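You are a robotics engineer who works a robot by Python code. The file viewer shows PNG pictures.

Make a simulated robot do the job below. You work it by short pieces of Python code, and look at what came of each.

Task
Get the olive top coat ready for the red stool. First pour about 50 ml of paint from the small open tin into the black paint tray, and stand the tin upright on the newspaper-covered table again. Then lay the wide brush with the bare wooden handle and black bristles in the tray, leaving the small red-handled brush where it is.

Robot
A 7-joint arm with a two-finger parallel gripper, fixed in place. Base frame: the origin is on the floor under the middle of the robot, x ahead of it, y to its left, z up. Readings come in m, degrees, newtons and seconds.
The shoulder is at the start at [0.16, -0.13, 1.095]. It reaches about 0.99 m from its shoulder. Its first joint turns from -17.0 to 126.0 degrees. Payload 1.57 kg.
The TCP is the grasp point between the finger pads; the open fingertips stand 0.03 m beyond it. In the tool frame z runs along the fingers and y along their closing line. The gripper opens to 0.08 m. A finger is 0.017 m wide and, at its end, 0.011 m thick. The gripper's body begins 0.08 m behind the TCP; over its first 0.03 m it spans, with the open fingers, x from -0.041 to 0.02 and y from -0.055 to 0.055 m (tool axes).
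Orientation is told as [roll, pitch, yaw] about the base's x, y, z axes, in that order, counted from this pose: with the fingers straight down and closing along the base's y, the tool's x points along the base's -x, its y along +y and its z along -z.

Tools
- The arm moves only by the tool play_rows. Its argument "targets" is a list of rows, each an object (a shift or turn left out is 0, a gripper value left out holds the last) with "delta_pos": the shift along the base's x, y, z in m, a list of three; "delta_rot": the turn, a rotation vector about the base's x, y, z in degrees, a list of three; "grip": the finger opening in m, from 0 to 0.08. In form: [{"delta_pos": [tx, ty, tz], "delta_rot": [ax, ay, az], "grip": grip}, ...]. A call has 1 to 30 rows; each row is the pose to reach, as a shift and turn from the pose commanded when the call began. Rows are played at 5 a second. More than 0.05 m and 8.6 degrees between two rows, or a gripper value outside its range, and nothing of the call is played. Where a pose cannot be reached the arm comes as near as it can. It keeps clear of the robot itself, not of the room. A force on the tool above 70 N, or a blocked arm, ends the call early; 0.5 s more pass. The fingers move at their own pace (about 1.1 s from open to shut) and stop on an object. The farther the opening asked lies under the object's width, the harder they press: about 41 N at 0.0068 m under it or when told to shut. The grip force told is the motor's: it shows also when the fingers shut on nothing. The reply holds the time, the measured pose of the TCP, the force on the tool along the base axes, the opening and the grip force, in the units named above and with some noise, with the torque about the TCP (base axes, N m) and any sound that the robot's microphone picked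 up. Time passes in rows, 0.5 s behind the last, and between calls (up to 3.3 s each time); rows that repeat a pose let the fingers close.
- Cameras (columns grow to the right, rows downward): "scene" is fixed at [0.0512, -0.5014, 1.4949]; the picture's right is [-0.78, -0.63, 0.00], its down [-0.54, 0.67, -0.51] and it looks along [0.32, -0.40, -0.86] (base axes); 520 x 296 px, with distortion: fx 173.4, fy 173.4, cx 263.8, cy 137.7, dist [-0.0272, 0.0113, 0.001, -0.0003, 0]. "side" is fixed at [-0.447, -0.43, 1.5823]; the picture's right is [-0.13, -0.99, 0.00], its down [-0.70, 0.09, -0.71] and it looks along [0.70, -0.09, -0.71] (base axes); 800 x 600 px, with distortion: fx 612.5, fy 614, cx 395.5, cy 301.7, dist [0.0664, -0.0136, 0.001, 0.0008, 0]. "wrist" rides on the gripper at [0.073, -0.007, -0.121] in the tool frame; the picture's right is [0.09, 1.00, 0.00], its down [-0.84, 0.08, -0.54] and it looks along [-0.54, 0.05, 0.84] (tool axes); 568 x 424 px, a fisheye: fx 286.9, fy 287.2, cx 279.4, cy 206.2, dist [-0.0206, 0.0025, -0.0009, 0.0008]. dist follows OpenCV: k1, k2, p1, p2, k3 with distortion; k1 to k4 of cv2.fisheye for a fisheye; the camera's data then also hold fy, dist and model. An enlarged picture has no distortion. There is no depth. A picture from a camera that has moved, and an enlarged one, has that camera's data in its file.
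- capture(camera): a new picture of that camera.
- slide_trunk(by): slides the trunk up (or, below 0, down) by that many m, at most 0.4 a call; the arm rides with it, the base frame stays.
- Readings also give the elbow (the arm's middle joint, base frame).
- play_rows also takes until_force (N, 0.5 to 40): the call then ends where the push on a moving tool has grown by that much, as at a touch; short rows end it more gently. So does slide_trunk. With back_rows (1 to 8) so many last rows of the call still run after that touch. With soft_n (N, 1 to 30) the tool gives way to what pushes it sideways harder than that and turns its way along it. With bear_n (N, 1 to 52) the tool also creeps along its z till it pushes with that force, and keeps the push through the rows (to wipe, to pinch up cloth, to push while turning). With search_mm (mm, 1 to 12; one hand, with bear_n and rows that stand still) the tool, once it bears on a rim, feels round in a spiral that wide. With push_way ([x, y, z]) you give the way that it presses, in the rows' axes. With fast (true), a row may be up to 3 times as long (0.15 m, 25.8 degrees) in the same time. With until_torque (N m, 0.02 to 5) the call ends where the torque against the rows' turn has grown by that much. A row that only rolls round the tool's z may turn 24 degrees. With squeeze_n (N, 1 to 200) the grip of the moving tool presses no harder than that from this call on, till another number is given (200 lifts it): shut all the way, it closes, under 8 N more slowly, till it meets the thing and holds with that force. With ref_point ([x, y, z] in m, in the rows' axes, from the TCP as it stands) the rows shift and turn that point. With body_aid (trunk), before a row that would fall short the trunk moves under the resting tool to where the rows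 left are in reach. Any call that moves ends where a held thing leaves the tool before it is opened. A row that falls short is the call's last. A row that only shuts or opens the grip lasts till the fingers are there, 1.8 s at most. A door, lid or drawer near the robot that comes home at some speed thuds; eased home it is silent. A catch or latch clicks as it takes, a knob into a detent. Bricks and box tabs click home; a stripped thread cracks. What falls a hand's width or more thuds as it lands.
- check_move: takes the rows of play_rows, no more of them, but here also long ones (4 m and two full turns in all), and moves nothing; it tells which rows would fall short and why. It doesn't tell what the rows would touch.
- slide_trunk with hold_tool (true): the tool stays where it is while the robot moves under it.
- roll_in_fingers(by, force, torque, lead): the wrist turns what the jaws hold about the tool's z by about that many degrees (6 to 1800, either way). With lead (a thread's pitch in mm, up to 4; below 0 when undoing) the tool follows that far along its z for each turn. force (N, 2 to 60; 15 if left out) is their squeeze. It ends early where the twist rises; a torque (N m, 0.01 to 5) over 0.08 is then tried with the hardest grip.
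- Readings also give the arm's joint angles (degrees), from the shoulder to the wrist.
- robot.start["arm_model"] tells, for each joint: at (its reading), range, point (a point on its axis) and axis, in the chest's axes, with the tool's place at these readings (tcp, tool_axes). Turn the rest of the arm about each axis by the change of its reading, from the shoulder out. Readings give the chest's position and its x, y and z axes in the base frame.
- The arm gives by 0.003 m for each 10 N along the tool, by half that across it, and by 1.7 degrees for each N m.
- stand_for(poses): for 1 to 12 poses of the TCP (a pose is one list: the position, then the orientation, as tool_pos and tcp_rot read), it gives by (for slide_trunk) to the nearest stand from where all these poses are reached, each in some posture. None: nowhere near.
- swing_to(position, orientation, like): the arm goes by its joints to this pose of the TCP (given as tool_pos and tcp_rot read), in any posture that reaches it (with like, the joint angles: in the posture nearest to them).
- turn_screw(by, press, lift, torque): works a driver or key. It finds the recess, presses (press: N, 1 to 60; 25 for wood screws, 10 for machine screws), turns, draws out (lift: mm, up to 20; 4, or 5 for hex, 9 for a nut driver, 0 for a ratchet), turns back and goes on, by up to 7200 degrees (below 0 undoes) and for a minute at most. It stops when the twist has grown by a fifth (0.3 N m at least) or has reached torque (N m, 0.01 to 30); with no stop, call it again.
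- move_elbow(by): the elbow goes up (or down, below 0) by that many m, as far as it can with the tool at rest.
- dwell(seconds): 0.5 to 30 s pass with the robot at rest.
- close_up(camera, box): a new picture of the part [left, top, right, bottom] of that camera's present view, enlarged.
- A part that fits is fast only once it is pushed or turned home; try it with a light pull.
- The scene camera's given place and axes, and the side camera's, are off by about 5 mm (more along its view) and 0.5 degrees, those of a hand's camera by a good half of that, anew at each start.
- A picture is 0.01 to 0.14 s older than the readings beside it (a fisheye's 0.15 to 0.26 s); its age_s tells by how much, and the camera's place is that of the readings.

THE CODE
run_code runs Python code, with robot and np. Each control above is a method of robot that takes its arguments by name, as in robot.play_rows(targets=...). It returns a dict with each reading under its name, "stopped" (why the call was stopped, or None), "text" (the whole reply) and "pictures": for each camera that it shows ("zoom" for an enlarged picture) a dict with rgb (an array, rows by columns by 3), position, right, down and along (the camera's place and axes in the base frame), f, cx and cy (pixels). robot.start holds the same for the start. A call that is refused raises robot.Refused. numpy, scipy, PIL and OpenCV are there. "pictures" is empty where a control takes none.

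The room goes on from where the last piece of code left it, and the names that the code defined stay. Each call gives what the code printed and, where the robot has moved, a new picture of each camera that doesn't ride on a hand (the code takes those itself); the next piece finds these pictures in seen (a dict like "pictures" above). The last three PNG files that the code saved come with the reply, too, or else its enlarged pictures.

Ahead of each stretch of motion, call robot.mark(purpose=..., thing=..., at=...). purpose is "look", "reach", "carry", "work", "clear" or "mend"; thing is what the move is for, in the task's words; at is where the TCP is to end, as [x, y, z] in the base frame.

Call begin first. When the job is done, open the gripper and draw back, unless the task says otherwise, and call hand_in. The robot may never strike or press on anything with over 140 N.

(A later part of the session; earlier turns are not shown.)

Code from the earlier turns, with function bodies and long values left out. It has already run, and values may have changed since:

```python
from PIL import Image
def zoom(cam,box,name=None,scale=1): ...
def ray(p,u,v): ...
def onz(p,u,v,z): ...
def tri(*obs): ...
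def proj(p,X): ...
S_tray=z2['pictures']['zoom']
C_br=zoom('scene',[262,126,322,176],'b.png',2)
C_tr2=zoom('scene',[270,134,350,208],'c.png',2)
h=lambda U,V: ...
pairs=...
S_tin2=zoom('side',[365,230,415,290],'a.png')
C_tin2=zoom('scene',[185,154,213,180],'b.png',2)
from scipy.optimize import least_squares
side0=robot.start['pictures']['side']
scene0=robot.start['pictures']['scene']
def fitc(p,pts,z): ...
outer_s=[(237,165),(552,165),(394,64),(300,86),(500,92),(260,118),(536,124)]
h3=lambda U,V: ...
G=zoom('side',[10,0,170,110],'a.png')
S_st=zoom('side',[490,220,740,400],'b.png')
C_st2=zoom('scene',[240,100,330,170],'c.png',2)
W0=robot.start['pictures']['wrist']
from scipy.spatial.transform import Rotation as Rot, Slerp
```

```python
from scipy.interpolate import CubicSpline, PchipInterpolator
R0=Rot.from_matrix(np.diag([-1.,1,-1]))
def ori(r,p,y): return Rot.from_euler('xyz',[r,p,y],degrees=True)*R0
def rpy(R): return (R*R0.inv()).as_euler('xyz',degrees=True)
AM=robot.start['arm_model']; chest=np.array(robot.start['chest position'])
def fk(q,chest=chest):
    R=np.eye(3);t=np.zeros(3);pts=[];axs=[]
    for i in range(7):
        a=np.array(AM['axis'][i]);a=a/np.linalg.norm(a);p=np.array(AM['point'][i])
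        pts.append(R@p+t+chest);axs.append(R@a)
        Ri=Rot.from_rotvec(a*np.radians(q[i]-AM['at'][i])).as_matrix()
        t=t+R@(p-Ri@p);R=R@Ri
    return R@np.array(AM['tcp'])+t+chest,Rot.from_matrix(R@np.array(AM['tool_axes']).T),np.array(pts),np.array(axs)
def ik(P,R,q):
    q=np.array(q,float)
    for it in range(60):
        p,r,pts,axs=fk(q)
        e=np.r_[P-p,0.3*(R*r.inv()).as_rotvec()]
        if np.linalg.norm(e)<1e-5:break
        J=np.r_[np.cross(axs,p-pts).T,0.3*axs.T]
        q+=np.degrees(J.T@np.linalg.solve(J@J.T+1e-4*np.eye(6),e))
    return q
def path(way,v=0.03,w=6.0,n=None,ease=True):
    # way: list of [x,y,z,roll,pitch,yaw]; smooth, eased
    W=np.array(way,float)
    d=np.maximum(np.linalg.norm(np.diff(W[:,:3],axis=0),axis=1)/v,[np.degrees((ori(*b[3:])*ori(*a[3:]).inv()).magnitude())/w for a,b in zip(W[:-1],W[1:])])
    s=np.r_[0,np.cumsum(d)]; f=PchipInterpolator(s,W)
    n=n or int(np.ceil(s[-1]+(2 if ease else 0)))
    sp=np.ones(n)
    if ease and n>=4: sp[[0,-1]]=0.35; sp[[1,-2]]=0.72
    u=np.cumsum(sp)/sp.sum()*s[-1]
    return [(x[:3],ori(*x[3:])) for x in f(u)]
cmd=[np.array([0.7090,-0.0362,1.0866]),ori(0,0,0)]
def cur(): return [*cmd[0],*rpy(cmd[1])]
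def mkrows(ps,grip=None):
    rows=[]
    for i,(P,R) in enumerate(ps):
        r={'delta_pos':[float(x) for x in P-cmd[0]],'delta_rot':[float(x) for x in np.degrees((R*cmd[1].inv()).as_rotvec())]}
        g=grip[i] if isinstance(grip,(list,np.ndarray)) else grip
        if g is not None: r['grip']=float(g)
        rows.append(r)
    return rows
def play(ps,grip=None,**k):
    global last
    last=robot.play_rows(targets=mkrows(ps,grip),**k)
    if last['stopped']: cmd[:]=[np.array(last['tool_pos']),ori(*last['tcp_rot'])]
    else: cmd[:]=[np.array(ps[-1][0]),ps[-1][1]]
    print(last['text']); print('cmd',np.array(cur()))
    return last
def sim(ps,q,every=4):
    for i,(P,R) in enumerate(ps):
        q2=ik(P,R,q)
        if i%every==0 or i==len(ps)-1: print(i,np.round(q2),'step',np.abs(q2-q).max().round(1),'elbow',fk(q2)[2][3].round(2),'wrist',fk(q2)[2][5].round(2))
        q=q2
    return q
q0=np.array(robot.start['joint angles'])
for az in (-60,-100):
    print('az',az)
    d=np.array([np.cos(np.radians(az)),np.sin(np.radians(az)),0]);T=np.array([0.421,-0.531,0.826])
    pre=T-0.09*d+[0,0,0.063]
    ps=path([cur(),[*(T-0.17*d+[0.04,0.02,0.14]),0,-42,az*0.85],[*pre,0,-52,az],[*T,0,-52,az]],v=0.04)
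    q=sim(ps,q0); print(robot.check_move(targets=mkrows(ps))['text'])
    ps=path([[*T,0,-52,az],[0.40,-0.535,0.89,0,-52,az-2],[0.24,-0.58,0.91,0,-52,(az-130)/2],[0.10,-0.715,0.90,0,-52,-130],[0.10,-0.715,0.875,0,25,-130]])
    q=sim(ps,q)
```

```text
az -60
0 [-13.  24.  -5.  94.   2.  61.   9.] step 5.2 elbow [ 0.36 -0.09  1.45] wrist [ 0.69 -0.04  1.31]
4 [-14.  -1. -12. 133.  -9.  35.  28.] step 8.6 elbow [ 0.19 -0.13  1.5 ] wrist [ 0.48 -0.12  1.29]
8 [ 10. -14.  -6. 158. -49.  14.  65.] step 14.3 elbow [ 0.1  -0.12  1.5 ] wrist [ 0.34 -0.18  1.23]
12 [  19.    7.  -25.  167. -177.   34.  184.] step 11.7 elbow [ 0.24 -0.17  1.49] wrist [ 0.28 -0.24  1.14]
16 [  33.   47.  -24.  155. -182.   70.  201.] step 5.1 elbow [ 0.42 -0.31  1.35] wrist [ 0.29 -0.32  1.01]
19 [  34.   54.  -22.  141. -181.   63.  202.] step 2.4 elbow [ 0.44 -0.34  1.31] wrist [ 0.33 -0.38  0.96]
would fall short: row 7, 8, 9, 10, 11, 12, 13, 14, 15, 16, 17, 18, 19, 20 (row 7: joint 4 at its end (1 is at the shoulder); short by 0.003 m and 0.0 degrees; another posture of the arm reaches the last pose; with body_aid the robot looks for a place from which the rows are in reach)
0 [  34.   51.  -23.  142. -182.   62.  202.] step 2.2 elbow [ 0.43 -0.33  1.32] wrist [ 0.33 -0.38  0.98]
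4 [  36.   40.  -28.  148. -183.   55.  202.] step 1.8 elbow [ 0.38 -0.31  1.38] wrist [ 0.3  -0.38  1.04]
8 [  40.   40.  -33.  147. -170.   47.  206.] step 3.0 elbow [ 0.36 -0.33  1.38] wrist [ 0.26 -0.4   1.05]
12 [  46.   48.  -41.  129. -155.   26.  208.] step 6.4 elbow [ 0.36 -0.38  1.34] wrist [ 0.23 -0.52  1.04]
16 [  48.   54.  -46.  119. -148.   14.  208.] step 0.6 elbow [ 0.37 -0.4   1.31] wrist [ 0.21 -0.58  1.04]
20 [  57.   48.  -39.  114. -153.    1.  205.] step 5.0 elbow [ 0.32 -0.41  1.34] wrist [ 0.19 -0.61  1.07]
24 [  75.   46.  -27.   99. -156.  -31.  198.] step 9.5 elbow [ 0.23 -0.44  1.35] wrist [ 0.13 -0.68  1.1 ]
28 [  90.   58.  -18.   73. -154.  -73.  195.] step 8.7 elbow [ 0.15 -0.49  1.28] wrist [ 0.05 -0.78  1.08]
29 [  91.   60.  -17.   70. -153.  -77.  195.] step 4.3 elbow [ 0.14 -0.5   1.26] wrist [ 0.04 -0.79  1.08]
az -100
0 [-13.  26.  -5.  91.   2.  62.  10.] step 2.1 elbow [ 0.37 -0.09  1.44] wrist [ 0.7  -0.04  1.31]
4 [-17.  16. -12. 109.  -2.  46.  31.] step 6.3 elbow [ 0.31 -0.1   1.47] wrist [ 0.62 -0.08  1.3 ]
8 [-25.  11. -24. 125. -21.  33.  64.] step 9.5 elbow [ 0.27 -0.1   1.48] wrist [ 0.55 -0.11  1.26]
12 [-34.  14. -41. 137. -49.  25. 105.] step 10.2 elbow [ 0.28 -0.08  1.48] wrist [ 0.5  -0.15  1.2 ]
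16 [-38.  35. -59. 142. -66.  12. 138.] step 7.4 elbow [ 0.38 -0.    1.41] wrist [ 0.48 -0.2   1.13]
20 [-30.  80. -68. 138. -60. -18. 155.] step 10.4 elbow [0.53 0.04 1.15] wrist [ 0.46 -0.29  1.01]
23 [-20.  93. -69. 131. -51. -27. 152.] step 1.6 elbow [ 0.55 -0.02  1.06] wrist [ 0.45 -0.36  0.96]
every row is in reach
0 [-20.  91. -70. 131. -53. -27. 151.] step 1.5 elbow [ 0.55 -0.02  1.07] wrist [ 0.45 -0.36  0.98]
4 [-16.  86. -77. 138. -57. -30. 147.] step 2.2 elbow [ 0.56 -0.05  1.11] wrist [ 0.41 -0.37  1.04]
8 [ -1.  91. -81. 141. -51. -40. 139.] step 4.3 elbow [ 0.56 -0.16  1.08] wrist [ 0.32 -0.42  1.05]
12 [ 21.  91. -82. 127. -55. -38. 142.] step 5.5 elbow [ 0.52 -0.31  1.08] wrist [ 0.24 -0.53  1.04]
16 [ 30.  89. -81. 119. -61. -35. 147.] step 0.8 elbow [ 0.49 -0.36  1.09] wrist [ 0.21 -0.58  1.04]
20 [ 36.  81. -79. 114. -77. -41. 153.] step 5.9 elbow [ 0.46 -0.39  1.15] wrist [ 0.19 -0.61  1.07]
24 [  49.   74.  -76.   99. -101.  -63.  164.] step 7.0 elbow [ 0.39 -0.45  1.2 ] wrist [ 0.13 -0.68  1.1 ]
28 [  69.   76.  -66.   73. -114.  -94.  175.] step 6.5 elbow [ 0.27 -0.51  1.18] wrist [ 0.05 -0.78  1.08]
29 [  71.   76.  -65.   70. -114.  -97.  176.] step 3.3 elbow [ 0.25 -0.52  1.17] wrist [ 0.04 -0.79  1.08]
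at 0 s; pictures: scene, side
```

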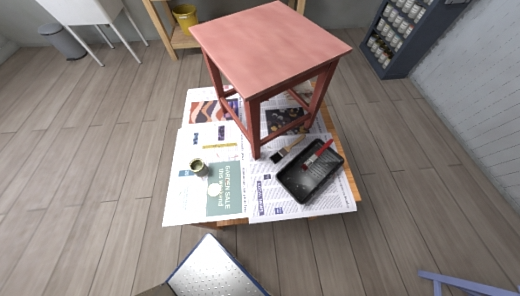

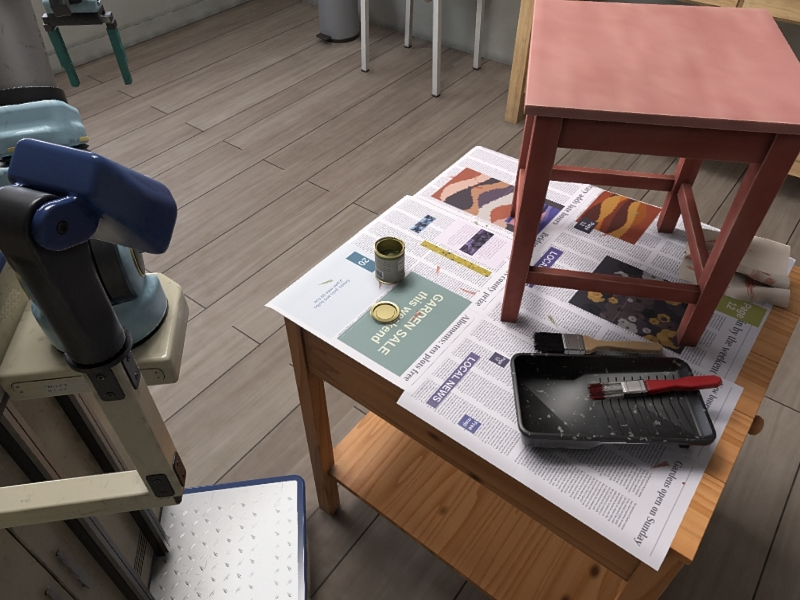

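```python
def ik3(P,R,q,j3):
    def f(x):
        qq=np.insert(x,2,j3);p,r,_,_=fk(qq);return np.r_[P-p,0.3*(R*r.inv()).as_rotvec()]
    r=least_squares(f,np.delete(np.array(q,float),2));return np.insert(r.x,2,j3),np.linalg.norm(r.fun)
az=-95;el=32
T=np.array([0.421,-0.531,0.826]);Rg=ori(0,-(90-el),az);zt=Rg.apply([0,0,1])
pre=T-0.095*zt+[0,0,0.01]
for j3 in (10,-4,-20):
    print(j3,ik3(pre,Rg,[30,50,0,135,-50,-60,0],j3),ik3(T,Rg,[30,50,0,135,-50,-60,0],j3))
qp=ik3(pre,Rg,[30,50,0,135,50,-60,0],-4)[0];print(qp)
n=24
sp=np.ones(n); sp[[0,-1]]=0.35; sp[[1,-2]]=0.72;u=np.cumsum(sp)/sp.sum()
ps=[fk(q0+(qp-q0)*s)[:2] for s in u]
pp=cmd
for P,R in ps:
    print(P,rpy(R).round(),np.linalg.norm(P-pp[0]).round(3),np.degrees((R*pp[1].inv()).magnitude()).round(1));pp=(P,R)
r=robot.check_move(targets=mkrows(ps));print(r.keys(),r['text'])
for sg in (1,-1):
    ext=[(pre,Rg*Rot.from_euler('z',sg*a,degrees=True)) for a in (40,80,110,130,150,170)]
    rows=mkrows(ps+ext)
    print(sg,robot.check_move(targets=rows)['text'])
```

```text
10 (array([ 34.029 ,  43.1448,  10.    , 141.9021,  67.6712, -66.0621,
         1.914 ]), np.float64(1.4116583563619972e-09)) (array([ 46.7625,  53.8748,  10.    , 132.7284,  54.4543, -68.1621,
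         0.3303]), np.float64(1.253139399794348e-06))
-4 (array([ 21.0276,  42.6781,  -4.    , 141.9018,  67.634 , -57.071 ,
         6.1077]), np.float64(1.1922970093385087e-06)) (array([ 33.5692,  53.3158,  -4.    , 132.7277,  54.7016, -58.5992,
         7.9144]), np.float64(1.947454477498574e-07))
-20 (array([  6.2144,  44.8687, -20.    , 141.9009,  66.4221, -46.4895,
        11.7998]), np.float64(1.7612482354019572e-09)) (array([ 18.5283,  55.9387, -20.    , 132.7265,  52.8458, -47.4197,
        18.1199]), np.float64(1.051123628100309e-09))
[ 21.0277  42.6781  -4.     141.9017  67.6341 -57.0711   6.1076]
[ 0.7128 -0.0368  1.0799] [ 1. -1. -1.] 0.008 1.6
[ 0.7182 -0.0405  1.0654] [ 3. -2. -3.] 0.016 3.3
[ 0.7254 -0.0471  1.0463] [ 6. -4. -7.] 0.021 4.7
[ 0.732  -0.0558  1.0282] [  8.  -6. -11.] 0.021 4.8
[ 0.7378 -0.0666  1.011 ] [ 10.  -8. -15.] 0.021 5.0
[ 0.7426 -0.0797  0.9946] [ 12. -10. -20.] 0.022 5.1
[ 0.746  -0.0952  0.979 ] [ 14. -11. -25.] 0.022 5.2
[ 0.7478 -0.1131  0.964 ] [ 15. -13. -30.] 0.023 5.3
[ 0.7475 -0.1332  0.9496] [ 16. -15. -35.] 0.025 5.4
[ 0.7449 -0.1554  0.936 ] [ 17. -16. -41.] 0.026 5.6
[ 0.7395 -0.1794  0.923 ] [ 18. -18. -46.] 0.028 5.7
[ 0.7311 -0.2049  0.9108] [ 18. -20. -52.] 0.03 5.8
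[ 0.7194 -0.2316  0.8996] [ 18. -22. -57.] 0.031 5.9
[ 0.7042 -0.2588  0.8895] [ 18. -25. -63.] 0.033 6.0
[ 0.6854 -0.2863  0.8807] [ 17. -27. -68.] 0.034 6.1
[ 0.6631 -0.3133  0.8734] [ 17. -30. -73.] 0.036 6.2
[ 0.6373 -0.3394  0.8679] [ 16. -33. -78.] 0.037 6.3
[ 0.6083 -0.3641  0.8645] [ 14. -37. -82.] 0.038 6.3
[ 0.5764 -0.3868  0.8634] [ 12. -40. -86.] 0.039 6.4
[ 0.5421 -0.4071  0.8648] [ 10. -44. -90.] 0.04 6.5
[ 0.5059 -0.4246  0.8689] [  8. -49. -92.] 0.04 6.6
[ 0.4686 -0.439   0.8757] [  5. -53. -94.] 0.041 6.6
[ 0.4413 -0.4473  0.8825] [  2. -56. -95.] 0.029 4.8
[ 0.428  -0.4507  0.8863] [ -0. -58. -95.] 0.014 2.4
dict_keys(['stopped', 'text', 'every row is in reach', 'pictures']) every row is in reach
1 would fall short: row 27 (row 27: joint 4 at its end (1 is at the shoulder); short by 0.003 m and 310.0 degrees; another posture of the arm reaches the last pose; with body_aid the robot looks for a place from which the rows are in reach)
-1 every row is in reach
at 0 s; pictures: scene, side
```

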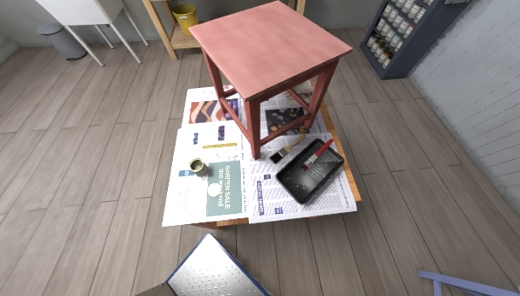

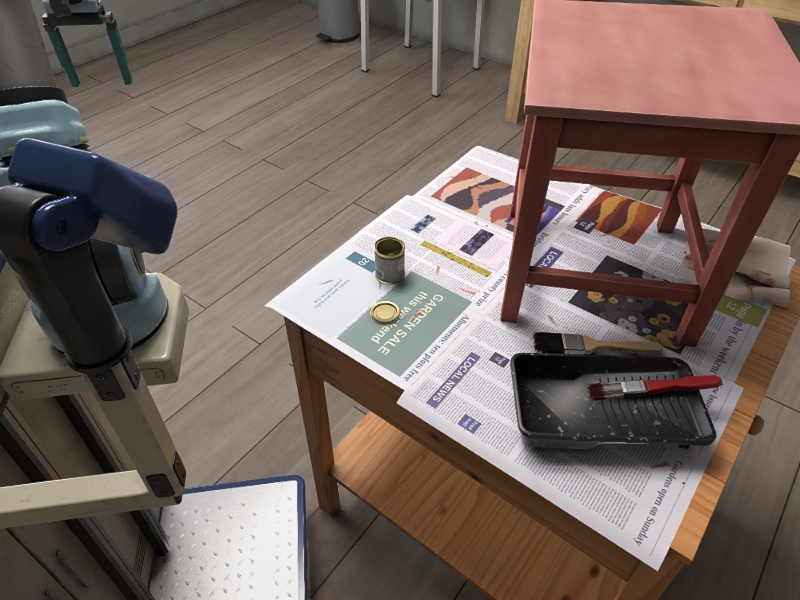

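```python
az=-95;el=32
T=np.array([0.421,-0.531,0.823]);Rg=ori(0,-(90-el),az);zt=Rg.apply([0,0,1])
robot.mark(purpose='reach',thing='small open tin',at=T.tolist())
r=robot.swing_to(position=pre.tolist(),orientation=[0,-(90-el),az],like=qp.tolist())
print(r['text']);cmd[:]=[pre.copy(),Rg]
W1=robot.capture(camera='wrist')['pictures']['wrist']
Image.fromarray(W1['rgb']).resize((1136,848),Image.BICUBIC).save('a.png')
S1=zoom('side',[230,130,450,310],'b.png')
```

```text
time: 3.6
tool_pos: [0.4282, -0.4514, 0.8867]
tcp_rot: [0.2, -58.0, -94.8]
wrist_force: [1.1, 0.3, 0.9]
moment: [0.01, 0.02, 0.05]
width: 0.0799
grip_force: 0.0
joint angles: [20.5, 42.9, -4.6, 141.9, 67.2, -56.8, 6.6]
elbow: [0.4422, -0.2376, 1.3671]
trunk travel left (down, up): [-0.67, 0.12]
chest position: [0.1616, -0.0001, 1.0945]
chest axes: [[1.0, -0.0001, -0.0005], [0.0001, 1.0, 0.0001], [0.0005, -0.0001, 1.0]]
at 4 s; pictures: scene, side, a.png, b.png
```

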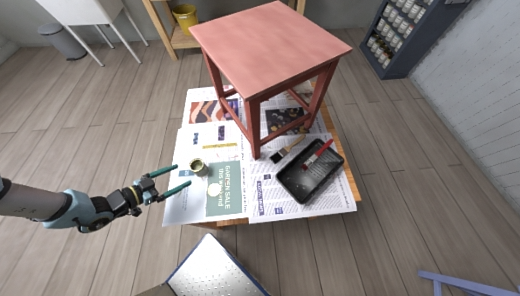

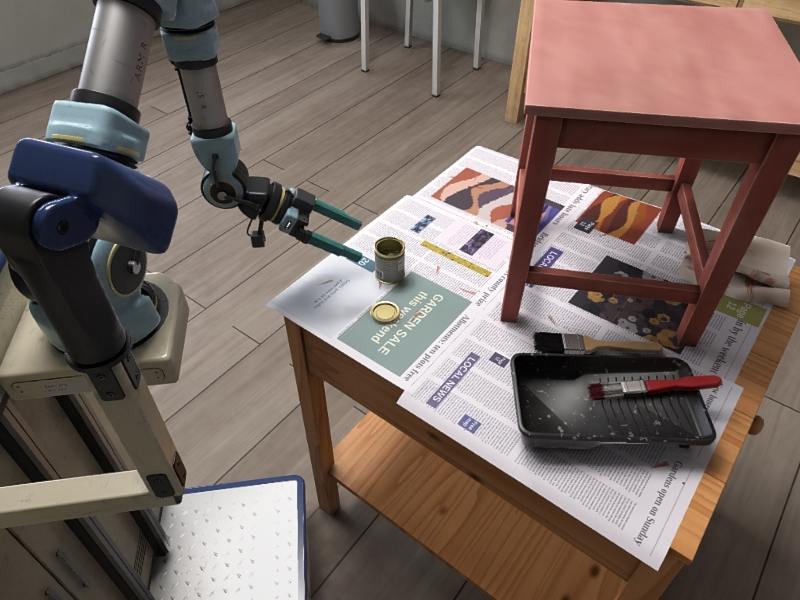

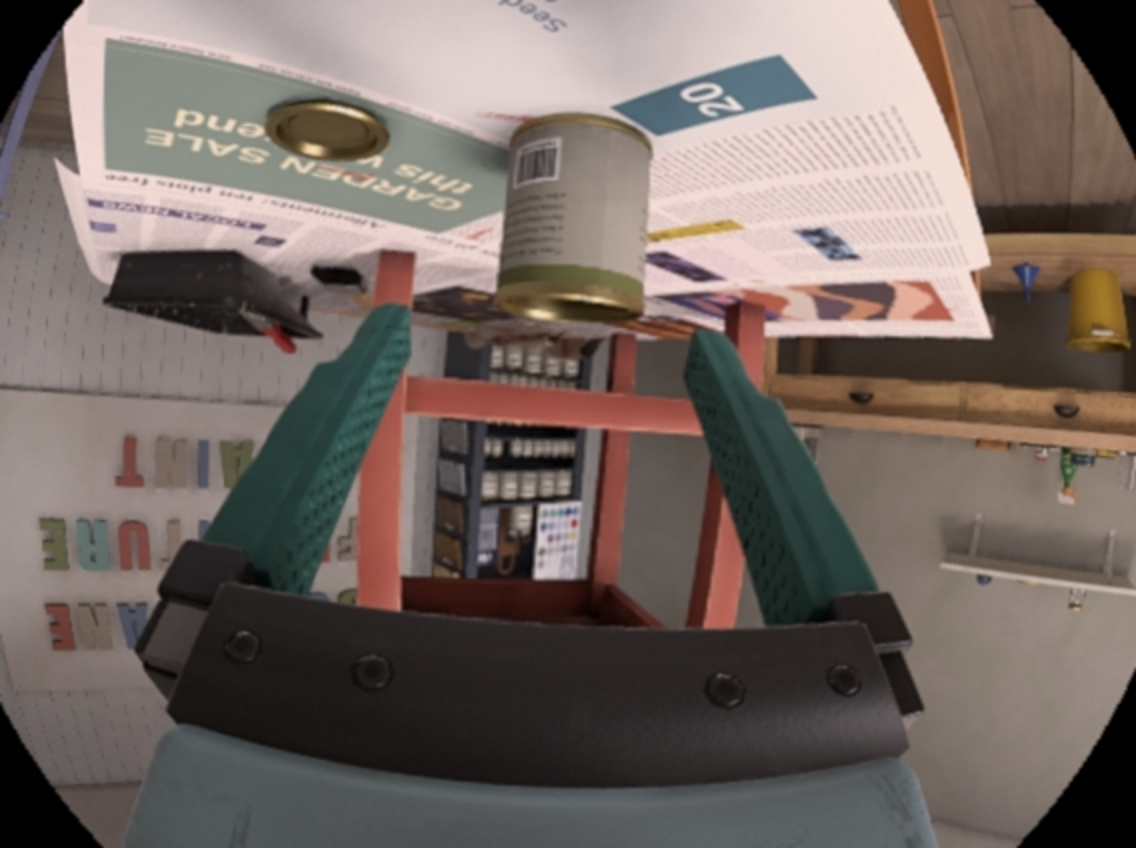

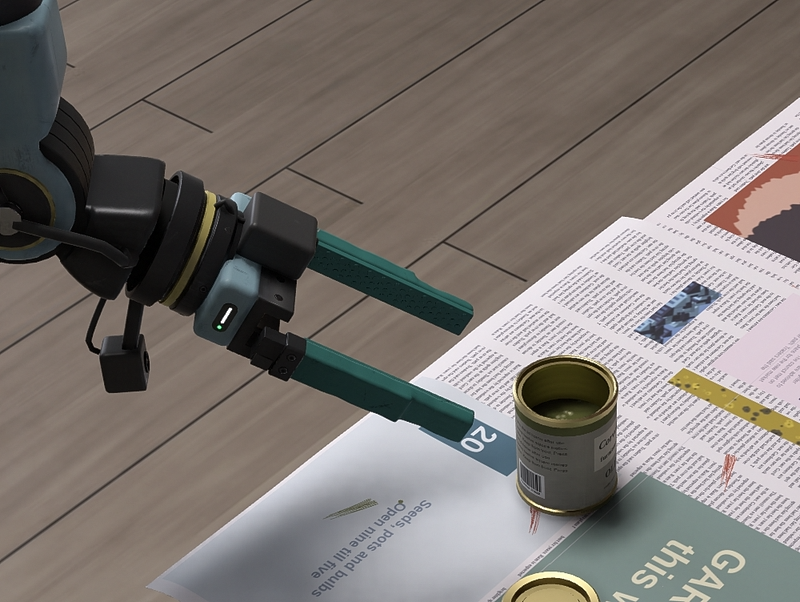

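```python
W1z=zoom('wrist',[170,10,430,200],'a.png',2)
C1=zoom('scene',[160,150,230,195],'b.png',2)
P1=np.array(r['tool_pos']);R1=ori(*r['tcp_rot'])
tips=np.array([[sx*0.0085,sy*0.04,0.03] for sy in(-1,1) for sx in (-1,1)])
X=pre+Rg.apply(tips);print(X)
print(proj(S1,X));print(proj(C1,X)*2+.5);print(proj(W1z,X)*2+.5)
```

```text
[[ 0.3856 -0.4771  0.8777]
 [ 0.3863 -0.4681  0.8632]
 [ 0.4653 -0.4841  0.8777]
 [ 0.466  -0.4751  0.8632]]
[[475.7689 406.5012]
 [459.8383 427.6779]
 [475.6222 313.0159]
 [460.4751 333.9578]]
[[436.3933 384.6934]
 [428.1757 422.733 ]
 [282.4929 196.8255]
 [276.7205 235.7841]]
[[241.605  933.8055]
 [238.5338 846.6809]
 [671.9795 969.2534]
 [692.9098 886.3986]]
at 4 s; pictures: a.png, b.png
```

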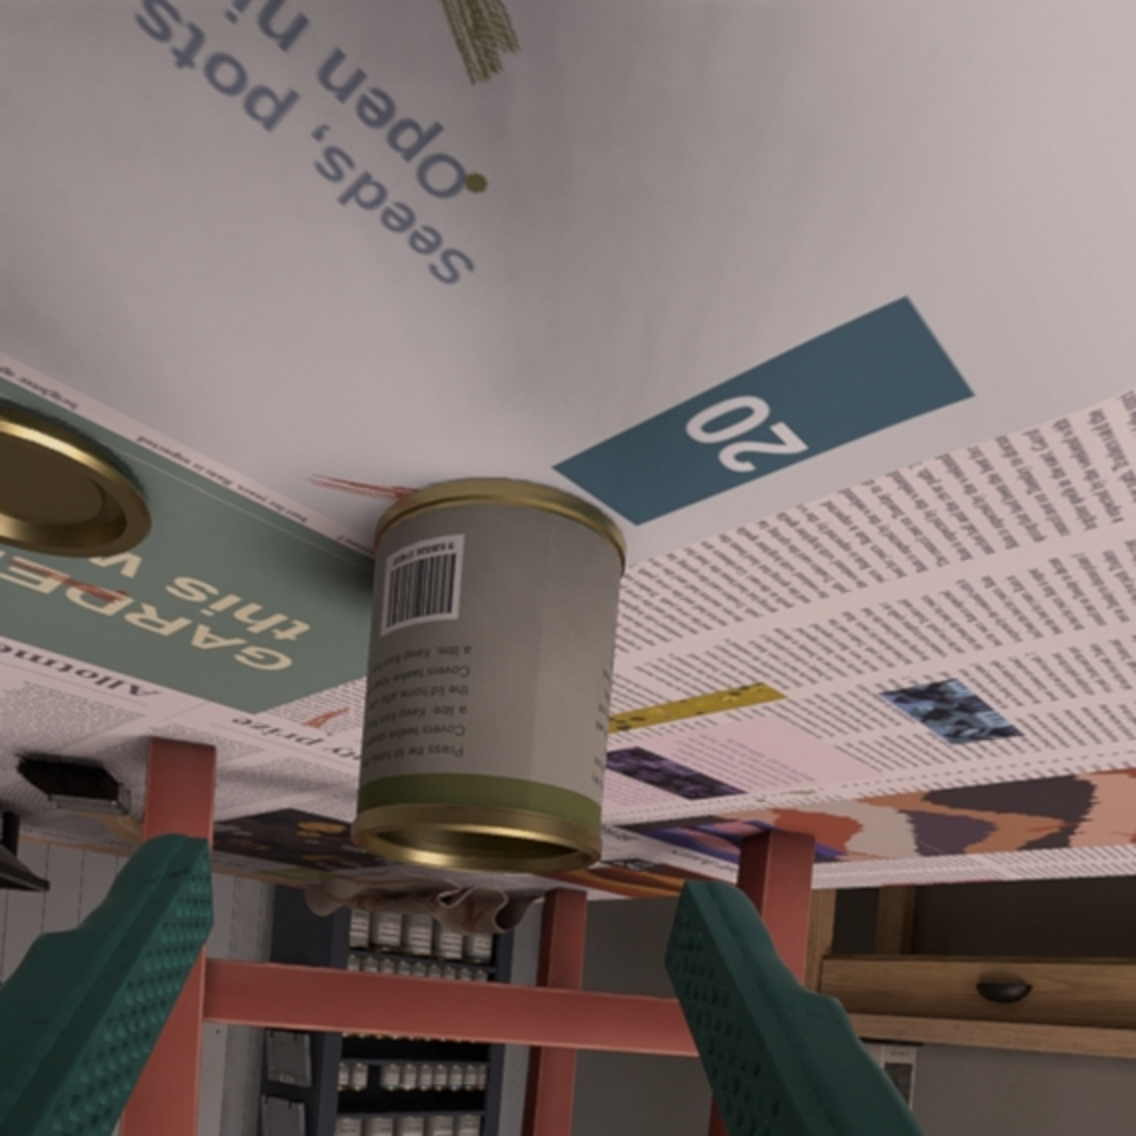

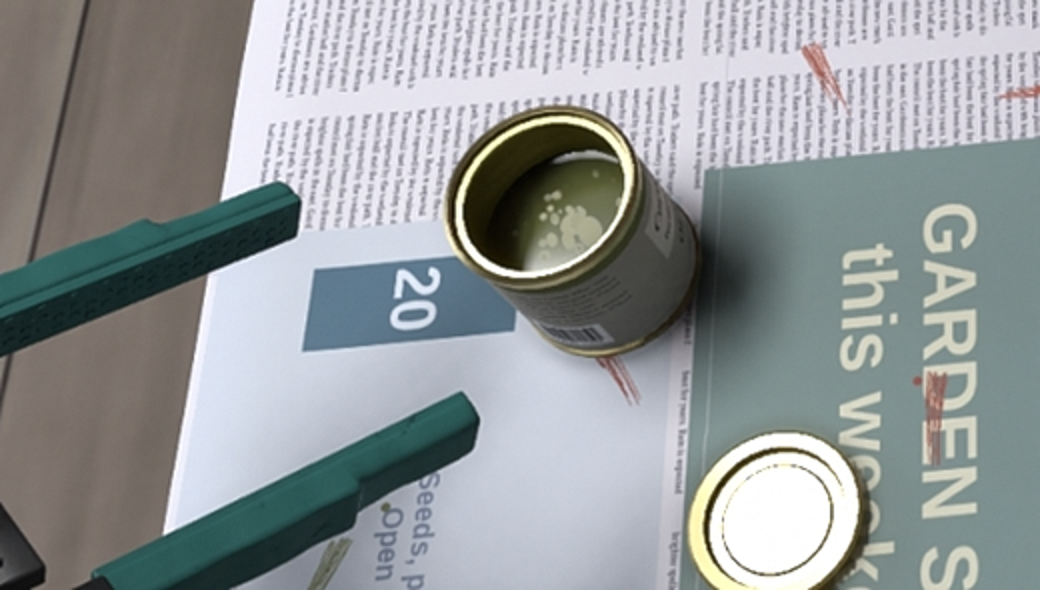

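```python
def camname(p):
    if np.allclose(p['position'],side0['position'],atol=2e-3):return 0
    if np.allclose(p['position'],scene0['position'],atol=2e-3):return 1
    return 2
def corr(p,c=None):
    c=(CAL if c is None else c)[camname(p)]
    M=np.array([p['right'],p['down'],p['along']]).T
    M2=M@Rot.from_rotvec(c[3:]).as_matrix()
    q=dict(p);q['position']=np.array(p['position'])+M@c[:3];q['right'],q['down'],q['along']=M2.T
    return q
feats={k:list(v) for k,v in pairs.items() if k in('blue TL','blue BL','green TR','green TL','olive dot','red dot','red dot2','olive stroke','page12','page12b')}
feats['blue TL'].append((W1z,*h(975,394)));feats['blue BL'].append((W1z,*h(907,295)));feats['olive dot'].append((W1z,*h(476,183)));feats['green TR'].append((W1z,*h(258,713)))
feats['blue BR']=[(W1z,*h(552,467)),(C1,*h(514,331)),(S_tin2,221,427)]
feats['leg']=[(S_st,36,339),(C_st2,*h(271,510)),(W1z,*h(149,738))]
names=list(feats)
known=[(pre+Rg.apply([0,0.041,0.03]),[(S1,467,324),(C1,*h(299,218.5)),(W1z,*h(675.5,922))]),(pre+Rg.apply([0,-0.041,0.03]),[(W1z,*h(210.5,881.5))]),
(pre+Rg.apply([-0.0075,-0.041,0.03]),[(C1,*h(462,392)),(S1,475,411)])]
def rres(p,u,v,X,c):
    o,d=ray(corr(p,c),u,v);return np.cross(d,X-o)
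def bres(x):
    c=x[:18].reshape(3,6);zt_=x[18];XY=x[19:].reshape(-1,2);out=[]
    sig=np.array([[.004,.004,.008,.006,.006,.006]]*2+[[.002,.002,.004,.004,.004,.004]])
    out+=list((c/sig).ravel())
    for n,xy in zip(names,XY):
        for p,u,v in feats[n]: out+=list(rres(p,u,v,np.r_[xy,zt_],c)/0.0006)
    for X,ob in known:
        for p,u,v in ob: out+=list(rres(p,u,v,X,c)/0.0009)
    return out
x0=np.r_[np.zeros(18),0.785,np.array([tri(*feats[n])[0][:2] for n in names]).ravel()]
b=least_squares(bres,x0,x_scale=0.001,loss='soft_l1');CAL=b.x[:18].reshape(3,6);ZT=b.x[18];print(CAL,ZT,b.cost,np.abs(b.fun).max())
def fit3(obs,x0):
    def f(q):
        return [np.linalg.norm(onz(corr(p),u,v,q[2])[:2]-q[:2])-q[3] for p,pts in obs for u,v in pts]
    r=least_squares(f,x0,x_scale=0.001);return r.x,np.abs(r.fun).max().round(4)
oC=[h(*q) for q in [(293,275),(480,90),(637,205),(360,142),(580,115),(320,360)]]
print('top',fit3([(S_tin2,outer_s),(C_tin2,oC)],[.42,-.53,.855,.029]))
print('bottom',fitc(corr(S_tin2),[(247,460),(400,549),(550,440),(300,523),(500,515)],ZT+.001),fitc(corr(W1z),[h(*q) for q in [(374,540),(410,497),(500,478),(590,505),(627,555)]],ZT+.001))
print('level',fit3([(S_tin2,[(300,219),(345,201),(400,195),(450,201),(497,223)]),(C_tin2,[h(*q) for q in [(368,310),(400,235),(485,180),(540,170),(590,178)]])],[.42,-.53,.825,.027]))
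print('bubble',tri((corr(S_tin2),396,235),(corr(C_tin2),*h(473,250))),tri((corr(S_tin2),372,251),(corr(C_tin2),*h(465,284))))
print('top c',tri((corr(W1z),*h(477,843)),(corr(S_tin2),394.5,164),(corr(C_tin2),*h(465,246))))
```

```text
[[-0.0007  0.0003  0.0002  0.0015  0.001   0.0002]
 [-0.0034 -0.0006 -0.0007 -0.001  -0.0026  0.0035]
 [ 0.0024  0.0011  0.0027  0.001   0.003   0.0014]] 0.7806600839607035 10.075096777126904 1.6894932778696583
top (array([ 0.4284, -0.5304,  0.8506,  0.0295]), np.float64(0.0008))
bottom (array([ 0.4283, -0.5301,  0.0293]), np.float64(0.0007661034127967245)) (array([ 0.4289, -0.5297,  0.0293]), np.float64(0.0007616212112449838))
level (array([ 0.4301, -0.5302,  0.8205,  0.0262]), np.float64(0.0005))
bubble (array([ 0.4432, -0.5321,  0.8213]), [0.0001, 0.0001]) (array([ 0.4391, -0.527 ,  0.8213]), [0.0, 0.0])
top c (array([ 0.4288, -0.5303,  0.85  ]), [0.0003, 0.0006, 0.0005])
at 4 s; pictures: none, as the robot has not moved
```

```python
T=np.array([0.4286,-0.5302,0.818])
robot.mark(purpose='reach',thing='small open tin',at=T.tolist())
ps=path([cur(),[*(T-0.05*zt+[0,0,0.003]),0,-58,az],[*T,0,-58,az]],v=0.018)
play(ps+[ps[-1]],grip=[0.08]*len(ps)+[0.0],squeeze_n=28)
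S2=zoom('side',[320,205,440,305],'a.png')
W2=zoom('wrist',[150,60,410,300],'b.png',2)
C2=zoom('scene',[185,154,213,180],'c.png',2)
```

```text
time: 8.0
tool_pos: [0.4279, -0.5311, 0.8175]
tcp_rot: [-0.3, -57.9, -94.6]
wrist_force: [0.4, 0.7, -0.2]
moment: [0.0, 0.0, 0.01]
width: 0.0536
grip_force: 24.3
joint angles: [28.5, 55.2, -8.6, 131.1, 55.3, -55.1, 10.4]
elbow: [0.4643, -0.3012, 1.2951]
joints allow a turn about the tool's z of: [220.0, -260.0]
trunk travel left (down, up): [-0.67, 0.12]
chest position: [0.1612, -0.0002, 1.0957]
chest axes: [[1.0, 0.0, -0.0005], [0.0, 1.0, 0.0002], [0.0005, -0.0002, 1.0]]
cmd [  0.4286  -0.5302   0.818   -0.     -58.     -95.    ]
at 8 s; pictures: scene, side, a.png, b.png, c.png
```

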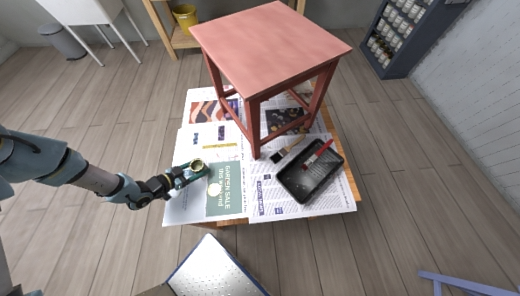

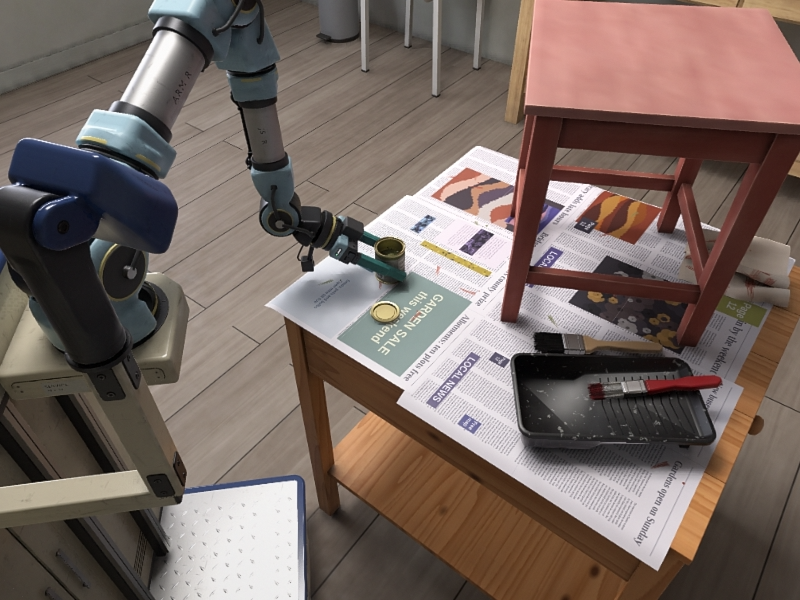

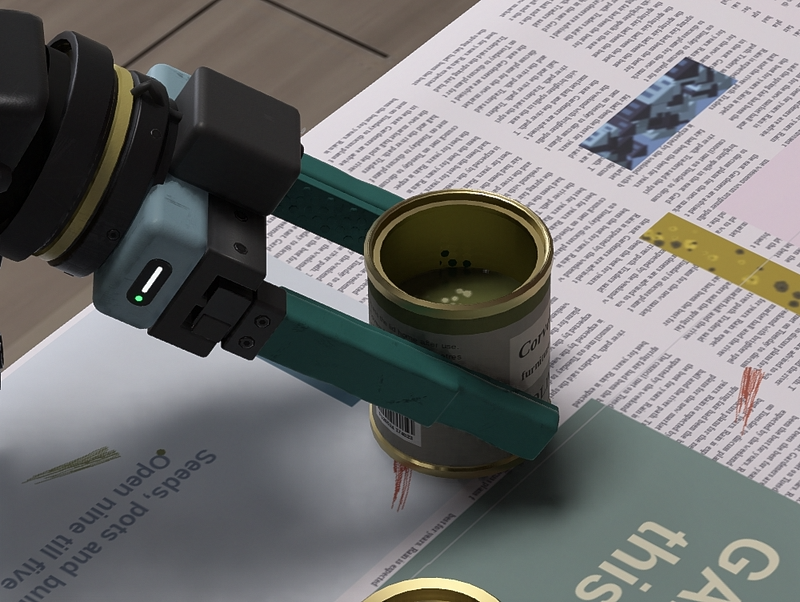

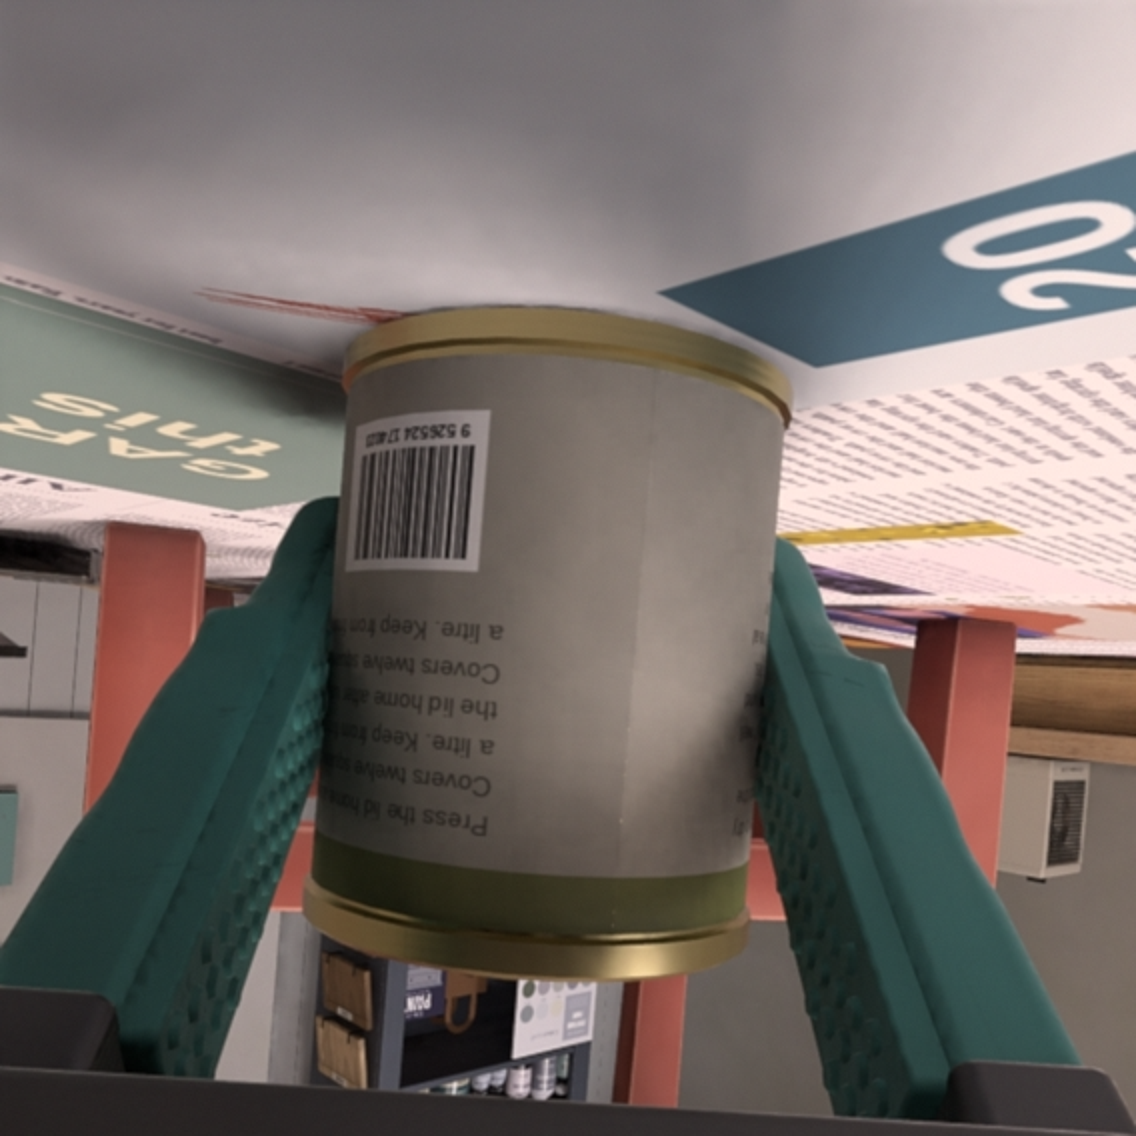

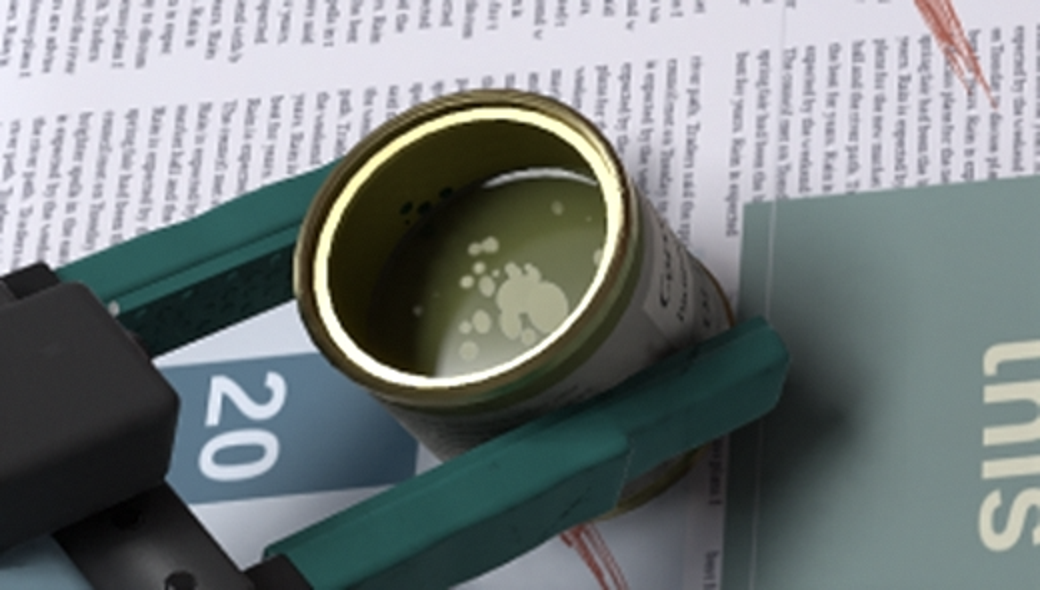

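```python
def tric(*obs): return tri(*[(corr(p),u,v) for p,u,v in obs])
def onzc(p,u,v,z): return onz(corr(p),u,v,z)
for z in (0.825,0.828,0.831):
    print(z,'side',[onzc(S_tray,*q,z)[:2] for q in [(73,210),(105,455),(690,465),(605,222)]],'\n   scene',[onzc(C_tr2,*h(*q),z)[:2] for q in [(243,330),(452,560),(794,208),(578,35)]])
print('rim spot',tric((S_tray,178,205),(C_tr2,*h(309,267))),tric((S_tray,75,265),(C_tr2,*h(288,402))))
print('red tip',tric((S_tray,305,298),(C_br,*h(622,480))),tric((S_tray,311,345),(C_br,*h(675,528))),'end',tric(*pairs['red end']))
print('rib ends',tric((S_tray,632,447),(C_tr2,*h(738,213))),tric((S_tray,386,450),(C_tr2,*h(597,354))),tric((S_tray,568,268),(C_br,*h(829,218))),tric((S_tray,343,278),(C_br,*h(627,408))))
print('floor spots',tric((S_tray,220,439),(C_tr2,*h(469,428))),tric((S_tray,160,321),(C_tr2,*h(346,350))),tric((S_tray,184,398),(C_tr2,*h(419,412))),tric((S_tray,518,417),(C_tr2,*h(650,247))))
def cap(t,r=0.027,rl=0.027,H=0.067):
    x=np.linspace(-r,r,801);w=2*np.sqrt(np.maximum(r*r-x*x,0))
    hh=np.clip(H-(rl-x)*np.tan(np.radians(t)),0,H);return (w*hh).sum()*(x[1]-x[0])*1e6
print('V0',np.pi*.027**2*(0.067-0.0293)*1e6)
ax_t=Rg.inv().apply([0,0,1])
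for rho in (40,50,55,60,65,70,75,78,80,82,84,86,88,90,93):
    R=Rg*Rot.from_euler('z',rho,degrees=True);a=R.apply(ax_t);t=np.degrees(np.arccos(a[2]))
    dn=np.array([0,0,-1.])+a*a[2];dn/=np.linalg.norm(dn)
    print(rho,round(t,1),'left',round(cap(t),1),round(cap(t,rl=0.0238),1),'lip',0.0325*a+0.029*dn,'bot',-0.0375*a+0.029*dn,'tip',R.apply([0,-0.039,0.03]),R.apply([0,0.039,0.03]))
```

```text
0.825 side [array([ 0.1631, -0.6975]), array([ 0.019, -0.674]), array([-0.0197, -0.9366]), array([ 0.1213, -0.9634])] 
   scene [array([ 0.1619, -0.701 ]), array([ 0.0207, -0.6744]), array([-0.0238, -0.9367]), array([ 0.1184, -0.9581])]
0.828 side [array([ 0.1607, -0.6965]), array([ 0.0172, -0.673 ]), array([-0.0214, -0.9346]), array([ 0.1191, -0.9613])] 
   scene [array([ 0.1614, -0.7001]), array([ 0.0208, -0.6737]), array([-0.0234, -0.9347]), array([ 0.1181, -0.956 ])]
0.831 side [array([ 0.1583, -0.6954]), array([ 0.0153, -0.672 ]), array([-0.0231, -0.9326]), array([ 0.1168, -0.9591])] 
   scene [array([ 0.1609, -0.6992]), array([ 0.021 , -0.6729]), array([-0.0231, -0.9328]), array([ 0.1178, -0.954 ])]
rim spot (array([ 0.1547, -0.7481,  0.8308]), [0.0011, 0.0011]) (array([ 0.1219, -0.685 ,  0.8332]), [0.0013, 0.0013])
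red tip (array([ 0.1049, -0.8031,  0.8098]), [0.0001, 0.0001]) (array([ 0.081 , -0.8005,  0.8041]), [0.0016, 0.0016]) end (array([ 0.063 , -0.9829,  0.8457]), [0.0005, 0.0005])
rib ends (array([-0.0028, -0.92  ,  0.8174]), [0.0002, 0.0002]) (array([ 0.0164, -0.811 ,  0.8065]), [0.0004, 0.0004]) (array([ 0.1008, -0.9368,  0.8178]), [0.0003, 0.0003]) (array([ 0.1191, -0.83  ,  0.8037]), [0.0005, 0.0005])
floor spots (array([ 0.0468, -0.7455,  0.7828]), [0.0, 0.0]) (array([ 0.1196, -0.7385,  0.7826]), [0.001, 0.001]) (array([ 0.0713, -0.7353,  0.7841]), [0.0004, 0.0004]) (array([ 0.0238, -0.8781,  0.8101]), [0.0004, 0.0004])
V0 86.34133337640436
40 33.7 left 112.2 117.0 lip [-0.0405  0.0116  0.0109] bot [-0.0032  0.0009 -0.0473] tip [-0.0308 -0.0095 -0.0372] [ 0.0264 -0.0412  0.0054]
50 42.0 left 97.8 104.3 lip [-0.041   0.014   0.0047] bot [ 0.0034 -0.0011 -0.0473] tip [-0.0258 -0.0074 -0.0412] [ 0.0214 -0.0433  0.0094]
55 46.1 left 89.2 96.7 lip [-0.0408  0.0152  0.0016] bot [ 0.0065 -0.0024 -0.0469] tip [-0.023  -0.0065 -0.043 ] [ 0.0186 -0.0442  0.0112]
60 50.2 left 79.3 88.0 lip [-0.0404  0.0163 -0.0015] bot [ 0.0095 -0.0038 -0.0463] tip [-0.0201 -0.0058 -0.0445] [ 0.0156 -0.0449  0.0127]
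65 54.2 left 68.1 77.8 lip [-0.0397  0.0174 -0.0045] bot [ 0.0123 -0.0054 -0.0455] tip [-0.017  -0.0052 -0.0459] [ 0.0126 -0.0454  0.0141]
70 58.2 left 57.0 67.0 lip [-0.0388  0.0184 -0.0075] bot [ 0.015  -0.0071 -0.0444] tip [-0.0138 -0.0048 -0.047 ] [ 0.0094 -0.0459  0.0152]
75 62.2 left 46.6 56.6 lip [-0.0376  0.0193 -0.0105] bot [ 0.0175 -0.0089 -0.0432] tip [-0.0105 -0.0046 -0.0478] [ 0.0061 -0.0461  0.016 ]
78 64.5 left 40.8 50.7 lip [-0.0368  0.0198 -0.0122] bot [ 0.0188 -0.0101 -0.0423] tip [-0.0085 -0.0045 -0.0482] [ 0.0041 -0.0462  0.0165]
80 66.1 left 37.1 46.9 lip [-0.0363  0.0201 -0.0133] bot [ 0.0197 -0.0109 -0.0417] tip [-0.0072 -0.0045 -0.0485] [ 0.0028 -0.0462  0.0167]
82 67.6 left 33.5 43.2 lip [-0.0357  0.0204 -0.0144] bot [ 0.0205 -0.0117 -0.0411] tip [-0.0058 -0.0045 -0.0486] [ 0.0014 -0.0462  0.0169]
84 69.1 left 30.2 39.6 lip [-0.0351  0.0207 -0.0155] bot [ 0.0213 -0.0125 -0.0404] tip [-0.0045 -0.0045 -0.0488] [ 0.0001 -0.0462  0.017 ]
86 70.7 left 26.9 36.2 lip [-0.0344  0.0209 -0.0166] bot [ 0.022  -0.0134 -0.0398] tip [-0.0031 -0.0046 -0.0489] [-0.0013 -0.0461  0.0171]
88 72.2 left 23.8 33.0 lip [-0.0337  0.0212 -0.0177] bot [ 0.0227 -0.0143 -0.0391] tip [-0.0018 -0.0047 -0.049 ] [-0.0027 -0.046   0.0172]
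90 73.7 left 20.9 29.8 lip [-0.033   0.0214 -0.0187] bot [ 0.0234 -0.0151 -0.0384] tip [-0.0004 -0.0048 -0.049 ] [-0.004  -0.0459  0.0172]
93 75.9 left 16.8 25.3 lip [-0.0319  0.0217 -0.0202] bot [ 0.0243 -0.0165 -0.0372] tip [ 0.0016 -0.005  -0.0489] [-0.006  -0.0457  0.0171]
at 8 s; pictures: none, as the robot has not moved
```

```python
def pourpose(rho):
    R=Rg*Rot.from_euler('z',rho,degrees=True);a=R.apply(ax_t)
    dn=np.array([0,0,-1.])+a*a[2];dn/=np.linalg.norm(dn)
    lip=0.0325*a+0.029*dn
    return np.array([0.072-lip[0],-0.740-lip[1],np.interp(rho,[40,55,82],[0.882,0.873,0.866])]),R
def w6(p): return [*p[0],*rpy(p[1])]
Rr=lambda rho:Rg*Rot.from_euler('z',rho,degrees=True)
carry=[cur(),w6(([0.427,-0.531,0.848],Rg)),w6(([0.38,-0.56,0.885],Rg)),w6(([0.25,-0.612,0.895],Rg)),w6(([0.15,-0.685,0.897],Rg)),w6(([0.112,-0.745,0.893],Rr(18))),w6(pourpose(45))]
ps=path(carry,v=0.026,w=6)
print(len(ps))
q=sim(ps,np.array(last['joint angles']),3)
print(min(np.linalg.norm(p[0][:2]-[0.279,-0.713]) for p in ps))
print(robot.check_move(targets=mkrows(ps+[pourpose(90)]))['text'])
```

```text
24
0 [ 28.  53.  -9. 132.  56. -55.  10.] step 1.8 elbow [ 0.46 -0.3   1.3 ] wrist [ 0.45 -0.34  0.95]
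3 [ 32.  45. -12. 137.  51. -52.   7.] step 4.2 elbow [ 0.42 -0.3   1.35] wrist [ 0.41 -0.36  1.  ]
6 [ 40.  43. -15. 141.  36. -54.  12.] step 5.0 elbow [ 0.38 -0.33  1.36] wrist [ 0.35 -0.39  1.01]
9 [ 51.  43. -19. 143.  21. -56.  16.] step 5.0 elbow [ 0.34 -0.37  1.36] wrist [ 0.27 -0.42  1.01]
12 [ 62.  44. -22. 139.   7. -56.  18.] step 4.4 elbow [ 0.29 -0.4   1.36] wrist [ 0.21 -0.46  1.02]
15 [ 71.  45. -23. 131.  -3. -51.  21.] step 3.4 elbow [ 0.25 -0.43  1.35] wrist [ 0.16 -0.51  1.02]
18 [ 80.  47. -16. 123.  -5. -46.  36.] step 3.6 elbow [ 0.2  -0.45  1.34] wrist [ 0.13 -0.56  1.01]
21 [ 85.  47. -10. 121.  -2. -46.  48.] step 4.1 elbow [ 0.18 -0.45  1.34] wrist [ 0.13 -0.56  1.  ]
23 [ 88.  47.  -8. 121.  -2. -46.  52.] step 1.5 elbow [ 0.17 -0.45  1.34] wrist [ 0.13 -0.56  1.  ]
0.10274933453905419
every row is in reach
at 8 s; pictures: scene, side
```

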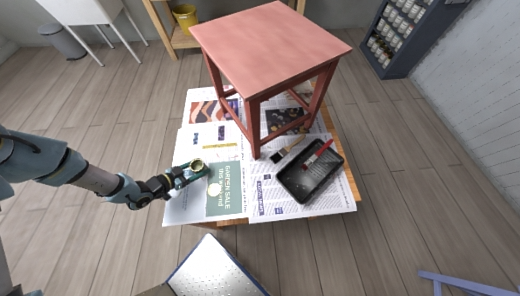

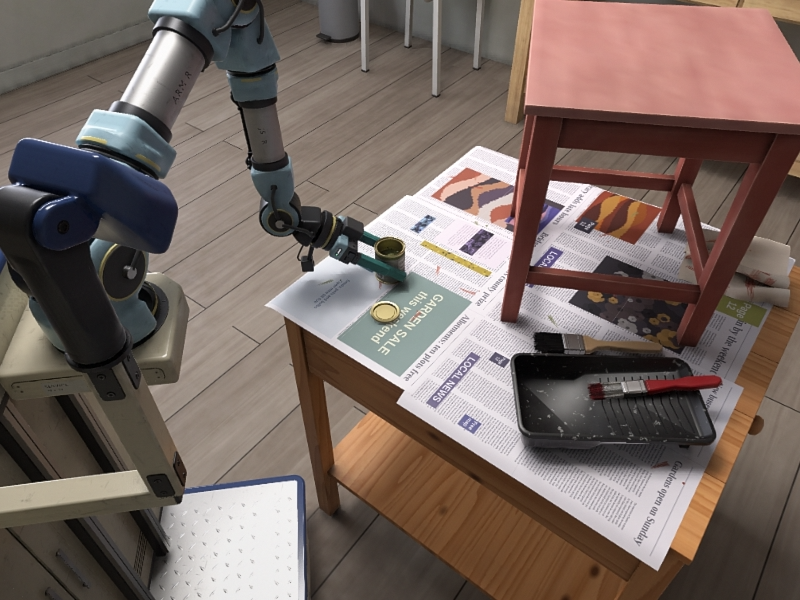

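```python
robot.mark(purpose='carry',thing='small open tin',at=ps[-1][0].tolist())
play(ps)
d0=robot.dwell(seconds=2);print(d0['text'])
uv=proj(side0,cmd[0])[0];print(uv)
S3=zoom('side',[int(uv[0]-55),int(uv[1]-35),int(uv[0]+55),int(uv[1]+55)],'a.png')
C3=zoom('scene',[270,140,340,205],'b.png',2)
```

```text
time: 13.2
tool_pos: [0.1128, -0.7539, 0.8804]
tcp_rot: [48.8, -36.9, -157.2]
wrist_force: [0.3, -0.1, -1.7]
moment: [-0.01, -0.01, -0.03]
width: 0.0536
grip_force: 24.4
joint angles: [87.6, 47.5, -7.7, 120.9, -1.7, -46.4, 52.2]
elbow: [0.1684, -0.4525, 1.3376]
joints allow a turn about the tool's z of: [160.0, -260.0]
trunk travel left (down, up): [-0.67, 0.12]
chest position: [0.1608, -0.0005, 1.0958]
chest axes: [[1.0, 0.0, -0.0001], [0.0, 1.0, 0.0006], [0.0001, -0.0006, 1.0]]
cmd [   0.1129   -0.7528    0.879    48.533   -36.8456 -157.08  ]
time: 15.2
tool_pos: [0.1126, -0.7538, 0.8803]
tcp_rot: [48.7, -36.9, -157.2]
wrist_force: [0.1, -0.1, -1.3]
mean force: [-0.06, 0.14, -1.4]
moment: [0.01, 0.0, 0.02]
width: 0.0536
grip_force: 24.1
joint angles: [87.6, 47.5, -7.8, 120.9, -1.7, -46.4, 52.1]
elbow: [0.1684, -0.4525, 1.3376]
trunk travel left (down, up): [-0.67, 0.12]
chest position: [0.1608, -0.0005, 1.0958]
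chest axes: [[1.0, 0.0, -0.0002], [0.0, 1.0, 0.0006], [0.0002, -0.0006, 1.0]]
[563.1257 353.8057]
at 15 s; pictures: scene, side, a.png, b.png
```

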